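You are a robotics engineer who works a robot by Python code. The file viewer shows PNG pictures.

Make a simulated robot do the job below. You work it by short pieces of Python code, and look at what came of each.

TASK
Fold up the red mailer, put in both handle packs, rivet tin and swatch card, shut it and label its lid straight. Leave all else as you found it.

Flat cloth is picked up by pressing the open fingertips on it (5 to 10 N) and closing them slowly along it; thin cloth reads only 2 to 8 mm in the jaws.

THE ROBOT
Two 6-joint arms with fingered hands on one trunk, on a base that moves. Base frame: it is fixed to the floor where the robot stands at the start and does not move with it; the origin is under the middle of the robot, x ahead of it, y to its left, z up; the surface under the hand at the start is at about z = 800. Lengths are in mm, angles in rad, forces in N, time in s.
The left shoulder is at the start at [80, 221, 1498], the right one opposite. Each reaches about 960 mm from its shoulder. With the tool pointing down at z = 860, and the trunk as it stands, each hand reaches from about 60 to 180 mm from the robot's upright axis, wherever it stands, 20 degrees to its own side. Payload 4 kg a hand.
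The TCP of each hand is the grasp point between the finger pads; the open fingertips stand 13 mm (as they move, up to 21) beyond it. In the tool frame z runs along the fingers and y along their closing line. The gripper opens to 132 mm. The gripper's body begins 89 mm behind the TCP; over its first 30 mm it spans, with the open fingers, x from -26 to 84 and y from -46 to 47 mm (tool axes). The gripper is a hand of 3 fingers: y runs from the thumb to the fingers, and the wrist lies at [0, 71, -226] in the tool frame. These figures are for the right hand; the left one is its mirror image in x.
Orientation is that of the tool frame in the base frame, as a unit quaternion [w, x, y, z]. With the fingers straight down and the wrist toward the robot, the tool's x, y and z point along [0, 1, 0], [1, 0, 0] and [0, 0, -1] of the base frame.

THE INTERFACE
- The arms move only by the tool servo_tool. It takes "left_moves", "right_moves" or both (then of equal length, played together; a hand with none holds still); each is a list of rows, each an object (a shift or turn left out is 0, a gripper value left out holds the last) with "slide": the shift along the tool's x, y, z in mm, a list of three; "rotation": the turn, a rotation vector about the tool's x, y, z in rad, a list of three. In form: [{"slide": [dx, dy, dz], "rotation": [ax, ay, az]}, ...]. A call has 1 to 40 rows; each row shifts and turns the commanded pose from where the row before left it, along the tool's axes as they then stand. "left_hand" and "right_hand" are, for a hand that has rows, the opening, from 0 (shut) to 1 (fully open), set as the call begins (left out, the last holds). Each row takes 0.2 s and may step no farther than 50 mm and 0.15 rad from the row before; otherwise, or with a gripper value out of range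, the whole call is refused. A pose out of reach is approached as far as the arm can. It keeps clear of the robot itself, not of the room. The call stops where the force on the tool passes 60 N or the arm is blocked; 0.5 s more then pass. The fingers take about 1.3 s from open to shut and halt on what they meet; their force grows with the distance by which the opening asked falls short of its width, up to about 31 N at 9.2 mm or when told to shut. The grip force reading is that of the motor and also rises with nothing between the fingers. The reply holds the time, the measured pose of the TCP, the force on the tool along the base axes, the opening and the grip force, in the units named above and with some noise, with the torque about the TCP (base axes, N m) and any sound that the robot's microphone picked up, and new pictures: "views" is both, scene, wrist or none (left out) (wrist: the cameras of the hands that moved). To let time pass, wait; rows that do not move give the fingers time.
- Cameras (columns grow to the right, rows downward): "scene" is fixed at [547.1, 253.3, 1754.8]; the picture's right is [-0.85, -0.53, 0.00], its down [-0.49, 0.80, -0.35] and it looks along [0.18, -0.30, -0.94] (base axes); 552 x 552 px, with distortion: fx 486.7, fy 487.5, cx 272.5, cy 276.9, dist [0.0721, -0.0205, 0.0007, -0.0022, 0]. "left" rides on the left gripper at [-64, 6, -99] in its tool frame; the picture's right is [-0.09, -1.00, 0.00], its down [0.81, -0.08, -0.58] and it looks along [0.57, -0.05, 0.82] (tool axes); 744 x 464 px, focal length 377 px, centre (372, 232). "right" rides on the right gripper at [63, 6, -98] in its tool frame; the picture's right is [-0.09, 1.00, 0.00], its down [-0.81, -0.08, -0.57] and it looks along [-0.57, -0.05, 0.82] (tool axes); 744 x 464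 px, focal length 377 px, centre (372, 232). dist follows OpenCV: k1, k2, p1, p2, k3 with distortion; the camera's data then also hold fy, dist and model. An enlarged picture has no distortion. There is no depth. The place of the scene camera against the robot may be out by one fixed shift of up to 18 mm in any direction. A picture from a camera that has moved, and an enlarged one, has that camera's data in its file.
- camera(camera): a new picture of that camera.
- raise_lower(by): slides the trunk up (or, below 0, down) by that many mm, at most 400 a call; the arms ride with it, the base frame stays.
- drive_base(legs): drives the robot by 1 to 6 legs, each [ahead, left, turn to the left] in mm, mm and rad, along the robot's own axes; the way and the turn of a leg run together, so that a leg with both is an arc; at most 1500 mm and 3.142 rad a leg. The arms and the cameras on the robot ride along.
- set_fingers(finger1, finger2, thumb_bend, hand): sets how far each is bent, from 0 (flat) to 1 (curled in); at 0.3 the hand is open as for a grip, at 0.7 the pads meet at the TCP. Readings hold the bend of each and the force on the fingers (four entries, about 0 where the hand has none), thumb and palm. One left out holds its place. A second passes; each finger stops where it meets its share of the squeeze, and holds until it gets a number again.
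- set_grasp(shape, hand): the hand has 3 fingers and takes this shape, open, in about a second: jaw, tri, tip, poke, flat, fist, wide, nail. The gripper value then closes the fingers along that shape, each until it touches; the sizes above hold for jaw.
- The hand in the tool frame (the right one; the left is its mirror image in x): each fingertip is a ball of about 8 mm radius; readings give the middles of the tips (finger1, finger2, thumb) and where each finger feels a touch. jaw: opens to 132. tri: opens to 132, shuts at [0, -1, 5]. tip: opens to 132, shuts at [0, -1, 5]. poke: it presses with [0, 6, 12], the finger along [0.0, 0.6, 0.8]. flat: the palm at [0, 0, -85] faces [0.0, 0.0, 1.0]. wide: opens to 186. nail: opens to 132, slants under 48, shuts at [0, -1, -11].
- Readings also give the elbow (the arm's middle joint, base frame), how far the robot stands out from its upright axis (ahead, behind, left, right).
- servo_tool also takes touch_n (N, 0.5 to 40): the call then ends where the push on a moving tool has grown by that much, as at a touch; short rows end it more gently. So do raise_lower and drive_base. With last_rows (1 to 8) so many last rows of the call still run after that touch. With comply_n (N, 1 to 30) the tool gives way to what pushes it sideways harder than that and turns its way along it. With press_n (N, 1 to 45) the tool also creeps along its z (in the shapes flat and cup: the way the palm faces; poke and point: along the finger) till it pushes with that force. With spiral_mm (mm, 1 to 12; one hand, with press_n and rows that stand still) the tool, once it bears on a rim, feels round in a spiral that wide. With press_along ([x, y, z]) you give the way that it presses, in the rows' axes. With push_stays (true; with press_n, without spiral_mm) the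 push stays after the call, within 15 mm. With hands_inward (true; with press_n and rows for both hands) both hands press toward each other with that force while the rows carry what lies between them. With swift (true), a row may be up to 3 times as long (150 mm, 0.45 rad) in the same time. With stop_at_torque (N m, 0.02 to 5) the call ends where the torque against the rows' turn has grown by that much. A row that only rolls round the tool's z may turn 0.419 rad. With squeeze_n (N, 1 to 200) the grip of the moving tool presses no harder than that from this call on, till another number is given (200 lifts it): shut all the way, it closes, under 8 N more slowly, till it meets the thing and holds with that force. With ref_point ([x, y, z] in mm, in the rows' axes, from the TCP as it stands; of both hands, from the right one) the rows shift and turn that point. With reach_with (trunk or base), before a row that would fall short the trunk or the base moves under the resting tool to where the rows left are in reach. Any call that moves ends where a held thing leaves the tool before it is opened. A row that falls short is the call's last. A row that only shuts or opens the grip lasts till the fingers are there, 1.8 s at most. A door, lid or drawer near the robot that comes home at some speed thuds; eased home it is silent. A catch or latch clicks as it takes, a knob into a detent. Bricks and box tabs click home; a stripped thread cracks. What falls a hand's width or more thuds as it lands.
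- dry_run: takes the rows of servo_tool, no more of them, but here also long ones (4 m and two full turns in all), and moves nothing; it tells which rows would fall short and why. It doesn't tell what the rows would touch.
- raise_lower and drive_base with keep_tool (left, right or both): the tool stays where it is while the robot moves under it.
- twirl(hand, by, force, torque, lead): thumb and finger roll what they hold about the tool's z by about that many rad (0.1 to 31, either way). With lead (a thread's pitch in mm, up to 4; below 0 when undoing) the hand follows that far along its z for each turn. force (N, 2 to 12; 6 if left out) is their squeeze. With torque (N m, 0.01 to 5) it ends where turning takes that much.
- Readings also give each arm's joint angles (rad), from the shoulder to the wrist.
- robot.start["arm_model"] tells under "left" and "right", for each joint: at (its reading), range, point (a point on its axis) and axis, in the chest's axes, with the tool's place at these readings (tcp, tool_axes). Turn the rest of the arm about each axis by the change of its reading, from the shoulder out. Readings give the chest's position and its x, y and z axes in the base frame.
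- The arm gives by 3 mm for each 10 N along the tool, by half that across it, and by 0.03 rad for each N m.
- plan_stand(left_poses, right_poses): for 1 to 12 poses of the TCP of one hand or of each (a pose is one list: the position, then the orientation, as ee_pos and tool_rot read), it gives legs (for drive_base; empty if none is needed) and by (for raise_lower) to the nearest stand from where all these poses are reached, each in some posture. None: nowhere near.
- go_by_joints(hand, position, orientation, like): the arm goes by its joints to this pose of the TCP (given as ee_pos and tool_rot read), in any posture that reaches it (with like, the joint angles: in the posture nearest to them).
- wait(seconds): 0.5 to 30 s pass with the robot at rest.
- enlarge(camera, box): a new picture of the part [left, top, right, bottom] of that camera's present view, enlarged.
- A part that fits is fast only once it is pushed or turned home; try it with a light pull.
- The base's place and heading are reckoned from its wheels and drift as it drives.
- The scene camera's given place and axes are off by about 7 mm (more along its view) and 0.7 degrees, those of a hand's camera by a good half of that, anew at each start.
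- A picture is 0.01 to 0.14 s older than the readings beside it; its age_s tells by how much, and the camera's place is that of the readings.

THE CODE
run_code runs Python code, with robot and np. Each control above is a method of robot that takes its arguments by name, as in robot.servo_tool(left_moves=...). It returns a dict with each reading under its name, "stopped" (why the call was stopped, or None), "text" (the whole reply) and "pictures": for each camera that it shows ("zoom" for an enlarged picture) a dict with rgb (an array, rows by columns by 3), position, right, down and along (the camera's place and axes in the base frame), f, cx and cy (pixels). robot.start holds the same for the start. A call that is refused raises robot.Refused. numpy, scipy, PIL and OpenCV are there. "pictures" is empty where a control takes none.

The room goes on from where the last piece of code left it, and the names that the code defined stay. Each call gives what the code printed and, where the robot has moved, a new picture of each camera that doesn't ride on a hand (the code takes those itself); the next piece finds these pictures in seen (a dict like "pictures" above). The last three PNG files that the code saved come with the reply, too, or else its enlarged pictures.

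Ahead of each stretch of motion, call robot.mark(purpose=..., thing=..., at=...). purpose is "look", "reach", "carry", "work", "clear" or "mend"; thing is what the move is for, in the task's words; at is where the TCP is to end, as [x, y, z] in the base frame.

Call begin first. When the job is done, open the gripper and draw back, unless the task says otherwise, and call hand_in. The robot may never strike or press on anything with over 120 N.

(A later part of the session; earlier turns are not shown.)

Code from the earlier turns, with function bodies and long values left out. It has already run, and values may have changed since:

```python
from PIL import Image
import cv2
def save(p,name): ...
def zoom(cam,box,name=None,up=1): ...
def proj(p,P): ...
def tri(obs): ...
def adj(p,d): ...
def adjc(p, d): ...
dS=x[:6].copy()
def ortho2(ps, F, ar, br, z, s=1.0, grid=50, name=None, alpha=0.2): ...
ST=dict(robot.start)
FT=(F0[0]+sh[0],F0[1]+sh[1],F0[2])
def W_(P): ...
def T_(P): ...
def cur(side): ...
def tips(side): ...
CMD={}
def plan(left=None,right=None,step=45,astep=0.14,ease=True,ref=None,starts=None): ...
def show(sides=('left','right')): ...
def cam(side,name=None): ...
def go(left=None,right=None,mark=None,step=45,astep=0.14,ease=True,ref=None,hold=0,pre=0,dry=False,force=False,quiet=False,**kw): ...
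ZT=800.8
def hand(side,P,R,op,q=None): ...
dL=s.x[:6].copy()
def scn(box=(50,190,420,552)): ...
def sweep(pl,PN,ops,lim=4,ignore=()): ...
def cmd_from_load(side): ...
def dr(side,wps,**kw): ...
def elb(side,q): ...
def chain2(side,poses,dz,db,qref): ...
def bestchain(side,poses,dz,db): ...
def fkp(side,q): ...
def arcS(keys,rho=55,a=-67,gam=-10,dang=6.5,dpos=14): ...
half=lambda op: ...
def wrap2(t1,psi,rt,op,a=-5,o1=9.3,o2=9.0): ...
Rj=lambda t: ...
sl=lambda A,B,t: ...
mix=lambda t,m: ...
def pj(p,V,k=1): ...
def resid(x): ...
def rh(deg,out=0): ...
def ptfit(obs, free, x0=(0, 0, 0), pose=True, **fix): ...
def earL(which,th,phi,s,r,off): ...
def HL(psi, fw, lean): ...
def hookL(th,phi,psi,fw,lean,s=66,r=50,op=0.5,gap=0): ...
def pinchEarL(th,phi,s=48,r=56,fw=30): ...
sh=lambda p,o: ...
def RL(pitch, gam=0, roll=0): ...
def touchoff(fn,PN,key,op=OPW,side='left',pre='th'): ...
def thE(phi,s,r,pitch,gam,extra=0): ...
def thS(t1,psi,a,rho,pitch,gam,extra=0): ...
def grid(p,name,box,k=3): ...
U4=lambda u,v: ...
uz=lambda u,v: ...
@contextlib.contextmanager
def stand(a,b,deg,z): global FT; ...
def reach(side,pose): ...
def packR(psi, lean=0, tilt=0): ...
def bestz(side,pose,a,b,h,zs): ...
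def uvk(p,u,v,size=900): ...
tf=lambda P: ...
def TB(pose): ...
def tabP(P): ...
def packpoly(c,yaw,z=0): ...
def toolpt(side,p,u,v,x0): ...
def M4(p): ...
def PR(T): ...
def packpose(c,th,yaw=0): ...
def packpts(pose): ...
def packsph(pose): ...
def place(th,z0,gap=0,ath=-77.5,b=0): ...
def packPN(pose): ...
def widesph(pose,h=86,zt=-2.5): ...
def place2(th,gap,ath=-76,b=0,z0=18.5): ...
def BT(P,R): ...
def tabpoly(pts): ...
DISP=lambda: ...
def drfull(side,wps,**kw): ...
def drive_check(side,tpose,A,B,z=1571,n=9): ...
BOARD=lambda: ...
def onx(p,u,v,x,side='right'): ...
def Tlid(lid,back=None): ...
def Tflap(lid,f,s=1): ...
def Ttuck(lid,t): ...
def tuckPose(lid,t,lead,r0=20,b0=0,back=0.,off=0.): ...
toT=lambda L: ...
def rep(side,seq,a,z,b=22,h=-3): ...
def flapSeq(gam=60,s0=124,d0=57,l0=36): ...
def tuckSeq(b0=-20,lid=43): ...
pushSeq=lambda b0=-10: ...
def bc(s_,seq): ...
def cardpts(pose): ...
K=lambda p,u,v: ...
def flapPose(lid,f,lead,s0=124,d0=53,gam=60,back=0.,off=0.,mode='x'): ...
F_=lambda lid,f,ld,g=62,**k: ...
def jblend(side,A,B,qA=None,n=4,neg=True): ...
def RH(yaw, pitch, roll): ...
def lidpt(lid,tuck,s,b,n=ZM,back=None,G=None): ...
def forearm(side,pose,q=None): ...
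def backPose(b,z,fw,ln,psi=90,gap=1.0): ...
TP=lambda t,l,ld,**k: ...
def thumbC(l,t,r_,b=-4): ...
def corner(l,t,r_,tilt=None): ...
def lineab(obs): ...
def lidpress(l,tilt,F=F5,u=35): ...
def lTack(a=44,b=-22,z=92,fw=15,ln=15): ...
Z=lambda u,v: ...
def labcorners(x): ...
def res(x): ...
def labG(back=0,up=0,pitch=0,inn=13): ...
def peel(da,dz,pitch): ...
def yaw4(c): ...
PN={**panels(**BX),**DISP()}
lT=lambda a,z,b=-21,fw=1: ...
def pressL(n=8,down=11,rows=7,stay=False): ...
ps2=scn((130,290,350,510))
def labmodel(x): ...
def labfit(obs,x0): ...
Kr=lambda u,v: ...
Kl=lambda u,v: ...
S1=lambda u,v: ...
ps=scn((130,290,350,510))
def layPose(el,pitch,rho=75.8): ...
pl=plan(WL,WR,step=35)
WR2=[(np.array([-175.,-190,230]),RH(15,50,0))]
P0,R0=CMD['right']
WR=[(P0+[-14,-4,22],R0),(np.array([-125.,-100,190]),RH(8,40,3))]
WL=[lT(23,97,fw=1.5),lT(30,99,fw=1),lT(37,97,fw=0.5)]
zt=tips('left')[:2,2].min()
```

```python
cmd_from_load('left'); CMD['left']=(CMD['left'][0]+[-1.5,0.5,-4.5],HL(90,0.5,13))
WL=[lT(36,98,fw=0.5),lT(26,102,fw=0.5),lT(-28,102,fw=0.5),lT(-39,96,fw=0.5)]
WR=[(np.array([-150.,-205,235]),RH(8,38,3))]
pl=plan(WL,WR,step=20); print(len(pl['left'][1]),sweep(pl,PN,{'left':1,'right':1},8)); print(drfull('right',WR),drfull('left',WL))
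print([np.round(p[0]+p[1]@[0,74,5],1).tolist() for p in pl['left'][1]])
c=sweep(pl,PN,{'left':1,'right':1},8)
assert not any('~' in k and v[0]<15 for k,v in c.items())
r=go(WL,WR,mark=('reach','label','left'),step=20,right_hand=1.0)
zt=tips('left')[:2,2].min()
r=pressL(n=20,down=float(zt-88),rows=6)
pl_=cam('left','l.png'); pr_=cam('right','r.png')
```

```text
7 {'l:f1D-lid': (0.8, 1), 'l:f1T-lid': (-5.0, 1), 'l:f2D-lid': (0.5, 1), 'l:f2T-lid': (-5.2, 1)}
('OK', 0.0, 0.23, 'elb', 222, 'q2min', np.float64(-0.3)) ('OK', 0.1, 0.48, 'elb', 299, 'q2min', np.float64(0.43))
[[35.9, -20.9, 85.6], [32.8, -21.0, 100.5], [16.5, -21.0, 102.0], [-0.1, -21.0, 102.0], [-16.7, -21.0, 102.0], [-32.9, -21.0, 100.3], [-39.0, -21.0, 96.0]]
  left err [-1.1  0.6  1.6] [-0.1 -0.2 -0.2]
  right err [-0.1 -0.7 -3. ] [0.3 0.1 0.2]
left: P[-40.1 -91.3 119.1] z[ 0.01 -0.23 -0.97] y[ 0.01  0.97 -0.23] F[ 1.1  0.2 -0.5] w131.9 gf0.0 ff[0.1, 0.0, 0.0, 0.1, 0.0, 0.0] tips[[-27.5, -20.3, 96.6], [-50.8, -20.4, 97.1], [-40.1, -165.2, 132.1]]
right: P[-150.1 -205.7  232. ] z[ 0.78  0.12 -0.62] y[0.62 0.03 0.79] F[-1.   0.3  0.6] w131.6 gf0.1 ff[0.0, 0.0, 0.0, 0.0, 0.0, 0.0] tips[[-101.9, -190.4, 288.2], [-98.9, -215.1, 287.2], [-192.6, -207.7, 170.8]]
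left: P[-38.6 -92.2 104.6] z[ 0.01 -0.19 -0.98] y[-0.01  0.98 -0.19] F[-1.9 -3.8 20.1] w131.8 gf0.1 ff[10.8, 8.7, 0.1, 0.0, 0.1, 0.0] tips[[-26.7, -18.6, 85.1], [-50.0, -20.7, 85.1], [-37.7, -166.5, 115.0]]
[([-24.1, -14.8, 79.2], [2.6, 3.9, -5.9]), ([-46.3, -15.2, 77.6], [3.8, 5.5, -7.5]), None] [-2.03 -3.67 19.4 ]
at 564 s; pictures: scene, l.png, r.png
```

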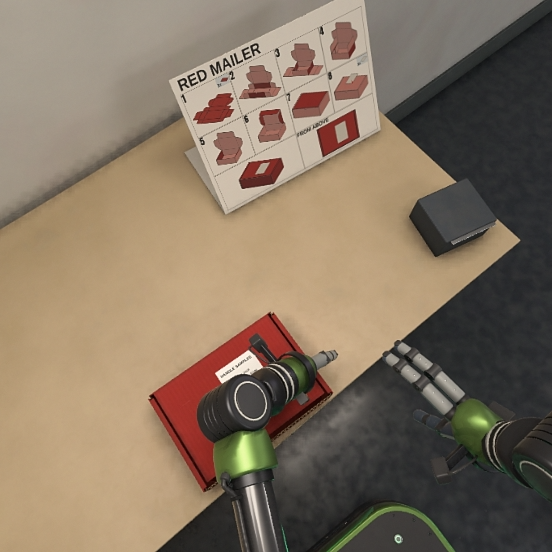

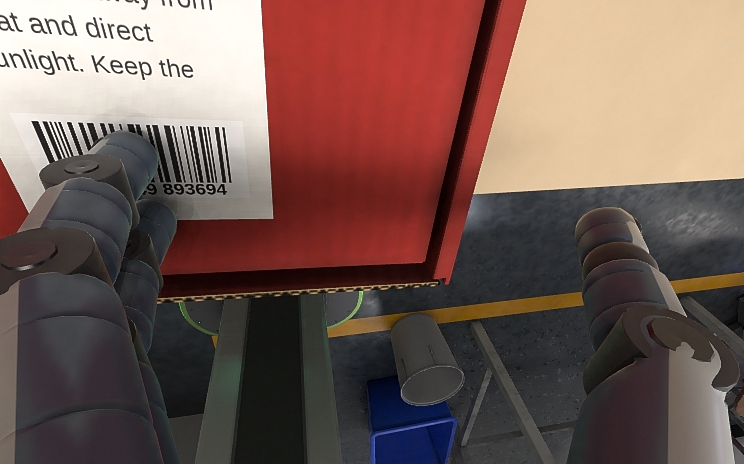

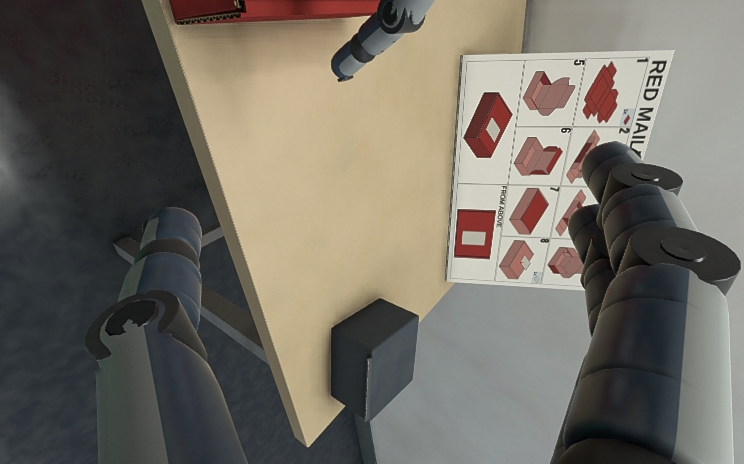

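```python
cmd_from_load('left'); CMD['left']=(CMD['left'][0]+[-2,1,-3],HL(90,0.5,13))
print(T_(ps['position']),ST['left_joint angles'])
for tgt,R_ in (((-120,230,250),HL(90,10,10)),((-120,230,250),HL(60,15,5)),((-100,260,230),HL(70,20,5)),((-140,200,240),HL(90,20,10))):
    WL=[lT(-39,104,fw=0.5),lT(-46,135,b=-8,fw=2),(np.array(tgt,float),R_)]
    pl=plan(WL,None,step=45); print(tgt,len(pl['left'][1]),drfull('left',WL),sweep(pl,PN,{'left':1},8))
    n,Q,rr=hand('left',*WL[-1],1); uv=proj(seen['scene'],np.array([W_(q) for q in Q])); print(uv.min(0).round(),uv.max(0).round())
```

```text
[-131.177   16.84   964.03 ] [-0.367, 0.426, 0.0, 1.084, 0.871, -1.246, 1.745]
(-120, 230, 250) 10 ('OK', 0.1, 0.02, 'elb', 276, 'q2min', np.float64(0.12)) {'l:f2T-lid': (8.0, 1)}
[-74. 525.] [164. 771.]
(-120, 230, 250) 10 ('left hand would fall short: row 8, 9, 10 (row 8: joint 5 at its end (1 is at the shoulder); short by 47.0 mm a', 128.2, 0.0, 'elb', 280, 'q2min', np.float64(0.16)) {'l:f2T-lid': (8.0, 1)}
[-58. 545.] [175. 732.]
(-100, 260, 230) 11 ('left hand would fall short: row 10, 11 (row 10: joint 5 at its end (1 is at the shoulder); short by 22.0 mm an', 32.1, 0.0, 'elb', 274, 'q2min', np.float64(0.12)) {'l:f1T-lid': (6.8, 1), 'l:f2T-lid': (6.5, 1)}
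[-75. 541.] [148. 763.]
(-140, 200, 240) 10 ('OK', 0.1, 0.19, 'elb', 244, 'q2min', np.float64(-0.06)) {'l:f1T-lid': (6.6, 1), 'l:f2T-lid': (6.4, 1)}
[ 12. 521.] [193. 803.]
at 564 s; pictures: scene
```

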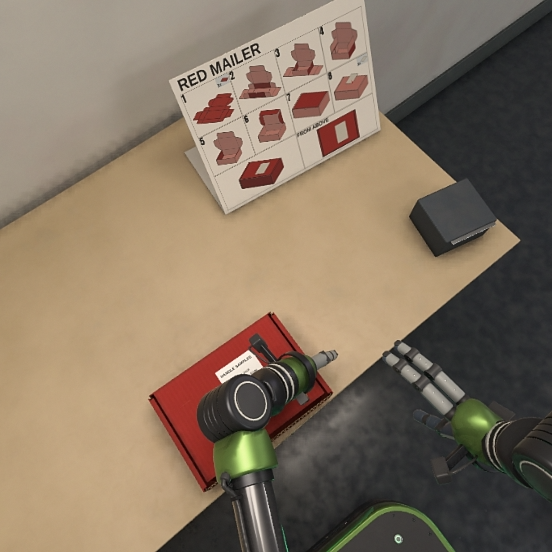

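```python
WL=[lT(-39,104,fw=0.5),lT(-46,135,b=-8,fw=3),(np.array([-130.,185,240]),HL(90,20,10))]
pl=plan(WL,None,step=45); print(drfull('left',WL),[np.round(p[0]+p[1]@[0,74,5],1).tolist() for p in pl['left'][1]][:4])
r=go(WL,None,mark=('clear','label','left'),step=45)
ps=scn((130,290,350,510)); save(ps,'s.png')
pl_=cam('left','l.png')
o=ortho2([ps],FT,(-125,125),(-165,165),ZT+82,s=3,grid=50,name='o.png')
```

```text
('OK', 0.1, 0.23, 'elb', 246, 'q2min', np.float64(-0.04)) [[-39.0, -21.0, 96.3], [-45.2, -9.6, 133.1], [-57.4, 19.0, 159.0], [-69.4, 51.7, 179.6]]
  left err [-0.4  1.6 -0.6] [-0.2 -0.2 -0. ]
left: P[-130.4  186.6  239.4] z[ 0.34 -0.17 -0.92] y[ 0.    0.98 -0.18] F[-1.2  0.4  0.7] w131.7 gf0.0 ff[0.0, 0.1, 0.1, 0.0, 0.0, 0.0] tips[[-117.5, 259.4, 226.2], [-139.0, 257.9, 217.7], [-128.8, 112.2, 249.0]]
at 566 s; pictures: scene, s.png, l.png, o.png
```

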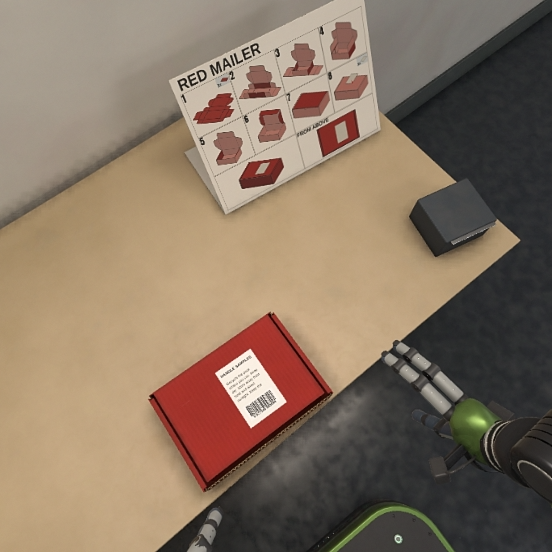

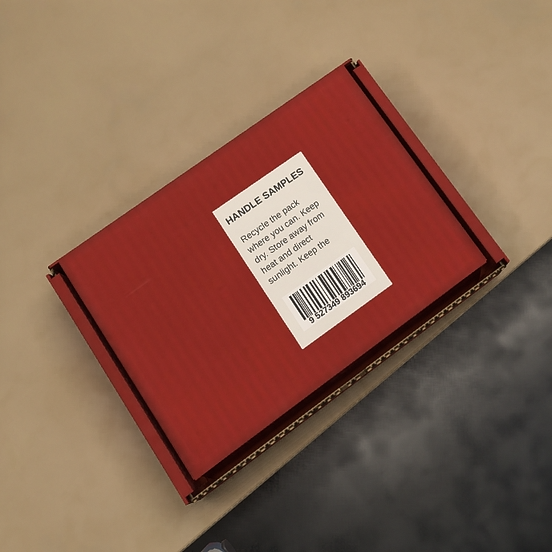

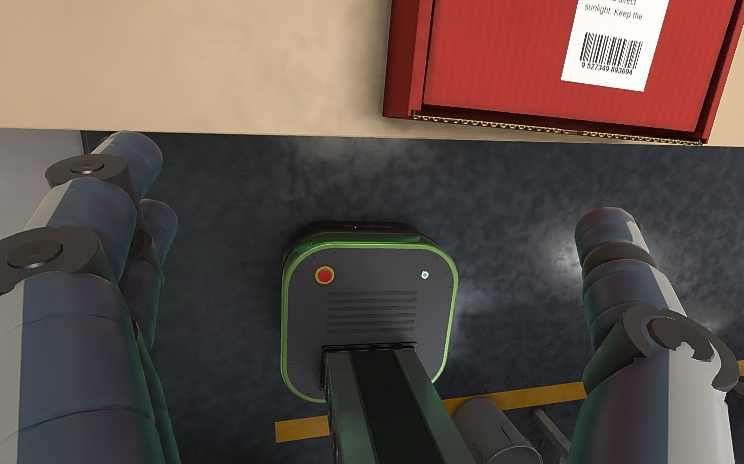

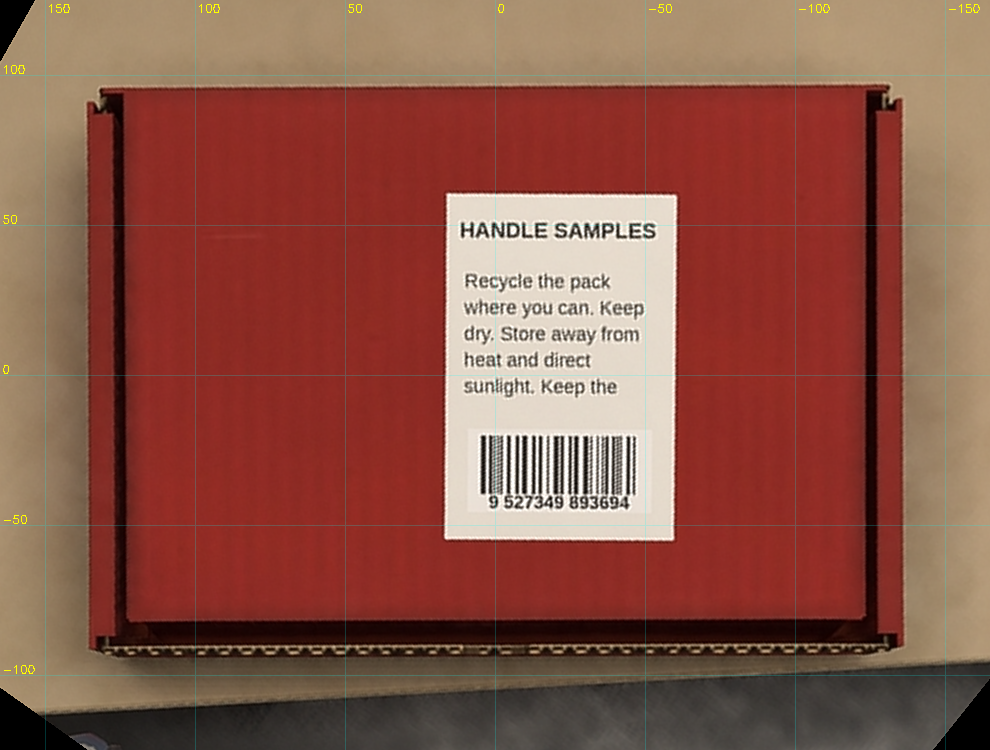

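```python
zl1=adjc(zoom('left',[375,30,555,142],'zl1.png'),dL)
zl2=adjc(zoom('left',[564,40,744,152],'zl2.png'),dL)
zs1=adj(zoom('scene',[170,430,250,510]),dS); zs2=adj(zoom('scene',[270,350,350,430]),dS)
Image.fromarray(np.hstack([zs1['rgb'],zs2['rgb']])).save('zs.png')
```

```text
at 566 s; pictures: zl1.png, zl2.png, zs.png
```

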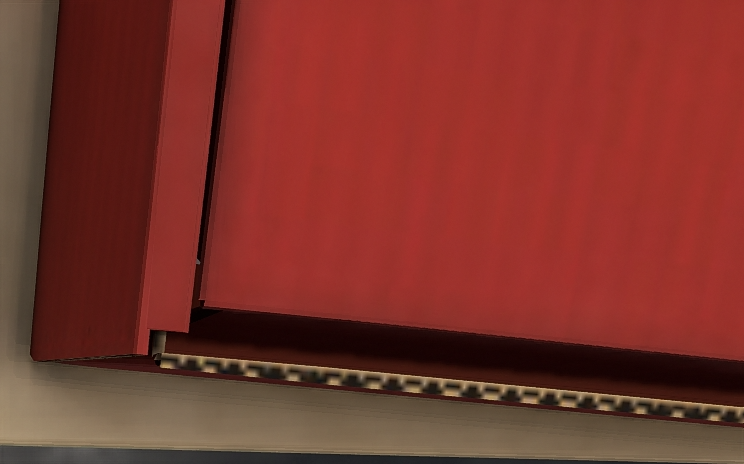

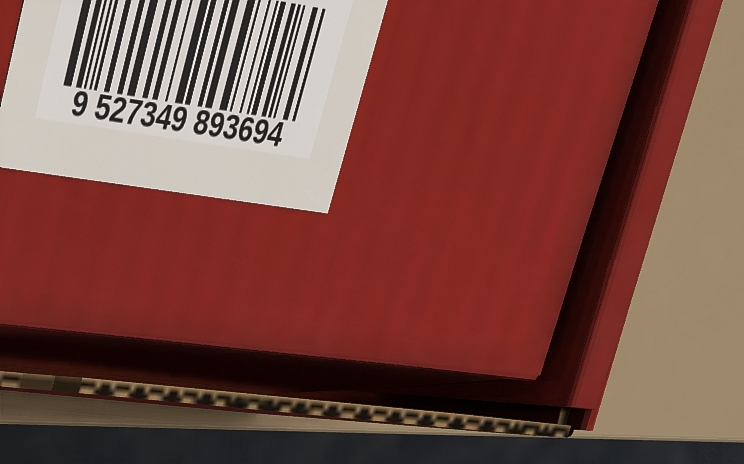

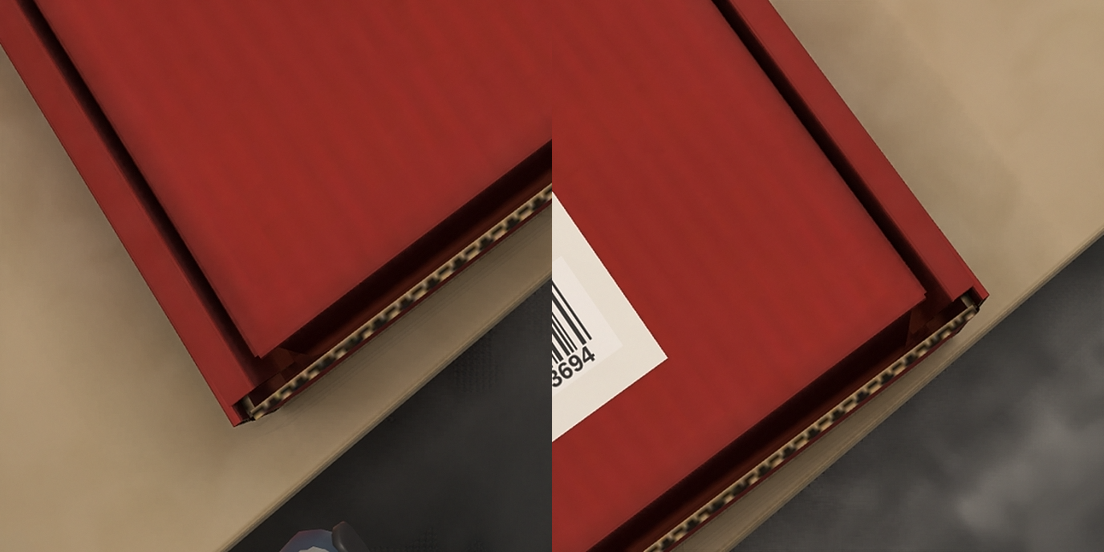

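```python
def tt(n,obs):
    P,e=tri(obs); print(n,T_(P).round(1),np.round(e,1))
tt('lid FL',[(zl1,203,306),(zs1,260,358)])
tt('lid FR',[(zl2,538,379),(zs2,922-552,301)])
tt('wall FL outer',[(zl1,137,354),(zs1,235,427)])
tt('wall FR outer',[(zl2,594,430),(zs2,989-552,297)])
tt('label nearR',[(zl2,328,213),(zs2,667-552,358)])
# label squareness in the scene picture
o=ortho2([ps],FT,(-125,125),(-165,165),ZT+81,s=4,grid=0); g=o[...,1].astype(float)
m=(g>150)&(o[...,2]>150); n,lab,st,ce=cv2.connectedComponentsWithStats(m.astype(np.uint8)); k=1+st[1:,4].argmax()
ys,xs=np.nonzero(lab==k); rect=cv2.minAreaRect(np.c_[xs,ys].astype(np.float32)); print('label',125-rect[0][1]/4,165-rect[0][0]/4,np.array(rect[1])/4,rect[2])
red=((o[...,0].astype(int)-o[...,1]>60)).astype(np.uint8); n,lab,st,ce=cv2.connectedComponentsWithStats(cv2.morphologyEx(red,cv2.MORPH_CLOSE,np.ones((41,41)))); k=1+st[1:,4].argmax()
ys,xs=np.nonzero(lab==k); rect=cv2.minAreaRect(np.c_[xs,ys].astype(np.float32)); print('box',125-rect[0][1]/4,165-rect[0][0]/4,np.array(rect[1])/4,rect[2])
for nm in ('ps_','ps2','zs2','zb','pg'):
    p=globals()[nm]; print(nm,p['rgb'].shape,np.round(p['position']),p.get('f'))
print([k for k in robot.start], robot.start['pictures'].keys() if 'pictures' in robot.start else None)
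s0=robot.start['pictures']['scene']['rgb']; s1=robot.camera(camera='scene')['pictures']['scene']['rgb']
Image.fromarray(np.hstack([s0,s1])).resize((1656,828),Image.LANCZOS).save('cmp.png')
```

```text
lid FL [-82.2 122.   82.1] [0.1 0.1]
lid FR [ -81.  -120.6   84.7] [0.8 0.8]
wall FL outer [-91.6 134.4  87. ] [0.3 0.3]
wall FR outer [ -90.2 -134.7   88. ] [0.9 0.9]
label nearR [-55.  -59.1  84.5] [0.5 0.5]
label 2.9784469604492188 -21.754837036132812 [ 76.767 115.458] 0.3794367015361786
box 3.1363677978515625 -0.114288330078125 [186.564 271.56 ] 89.74267578125
ps_ (552, 552, 3) [ 561.  263. 1765.] 2449.6
ps2 (552, 552, 3) [ 561.  263. 1765.] 1228.0
zs2 (552, 552, 3) [ 561.  263. 1765.] 3367.3
zb (552, 552, 3) [ 547.  253. 1755.] 4961.0
pg (464, 744, 3) [1246.  411.  913.] 376.9
['stopped', 'text', 'time_s', 'left_ee_pos', 'left_tool_rot', 'left_ft_force', 'left_torque', 'left_grip_width', 'left_grip_force', 'left_shape', 'left_bend', 'left_finger forces', 'left_fingertips', 'left_joint angles', 'left_elbow', 'right_ee_pos', 'right_tool_rot', 'right_ft_force', 'right_torque', 'right_grip_width', 'right_grip_force', 'right_shape', 'right_bend', 'right_finger forces', 'right_fingertips', 'right_joint angles', 'right_elbow', 'trunk travel left (down, up)', 'robot x, y, heading', 'stands out', 'chest position', 'chest axes', 'pictures', 'arm_model'] dict_keys(['scene', 'right', 'left'])
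at 566 s; pictures: cmp.png
```

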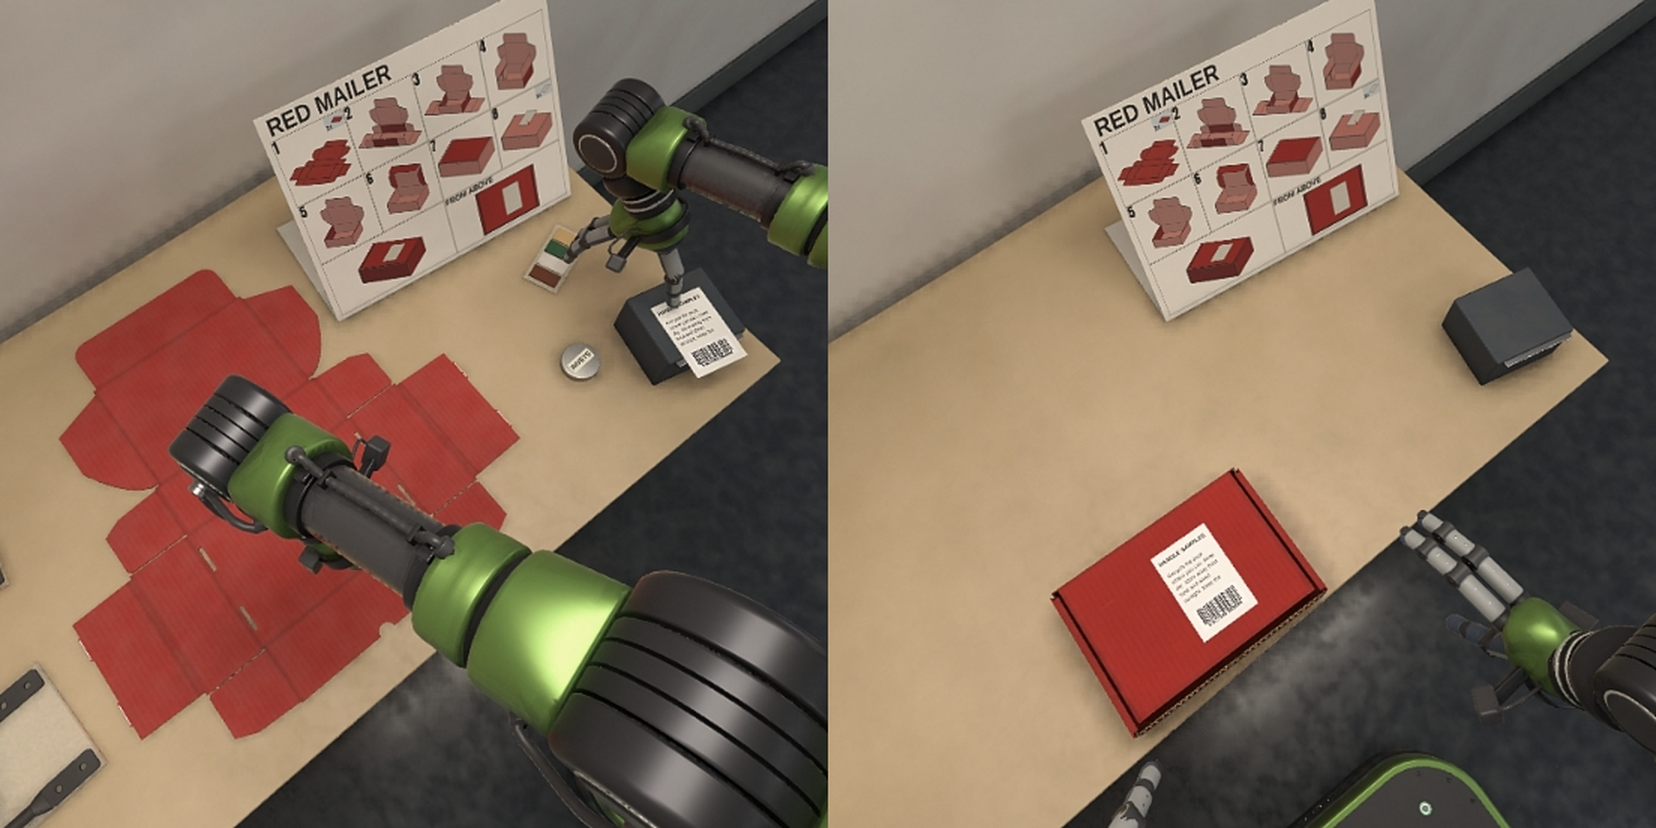

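```python
o1=ortho2([ps2],FT,(-125,125),(-165,165),ZT+82,s=2.4,grid=50); o2=ortho2([scn((130,290,350,510))],FT,(-125,125),(-165,165),ZT+82,s=2.4,grid=50)
Image.fromarray(np.hstack([o1,o2])).save('cmp.png'); show()
```

```text
left: P[-130.4  186.6  239.4] z[ 0.34 -0.17 -0.92] y[ 0.    0.98 -0.18] F[-1.2  0.4  0.7] w131.7 gf0.0 ff[0.0, 0.1, 0.1, 0.0, 0.0, 0.0] tips[[-117.5, 259.4, 226.2], [-139.0, 257.9, 217.7], [-128.8, 112.2, 249.0]]
right: P[-149.  -204.5  233.8] z[ 0.78  0.12 -0.62] y[0.62 0.04 0.79] F[ 1.3 -1.2 -0.2] w131.6 gf0.0 ff[0.0, 0.1, 0.1, 0.0, 0.0, 0.0] tips[[-100.8, -188.9, 289.9], [-97.7, -213.6, 288.9], [-191.6, -206.7, 172.7]]
at 566 s; pictures: cmp.png
```

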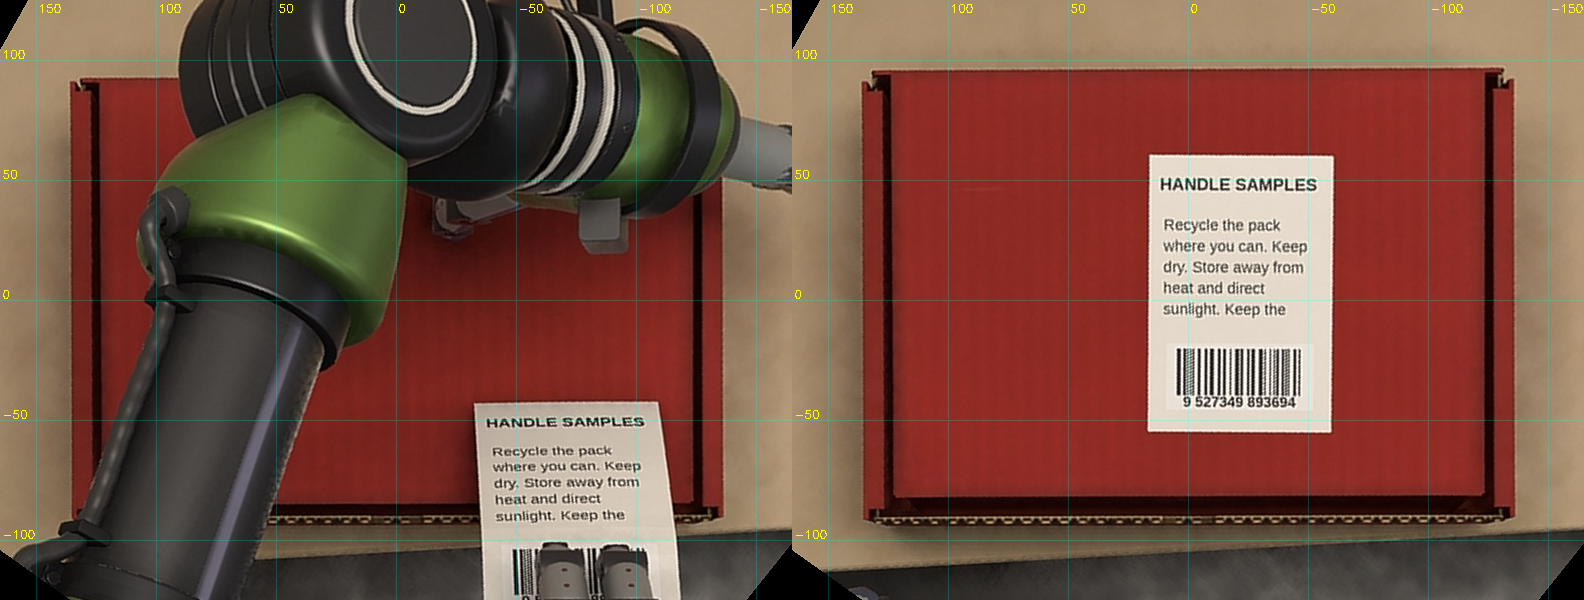

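Request:
hand_in()

```text
Handed in.
```

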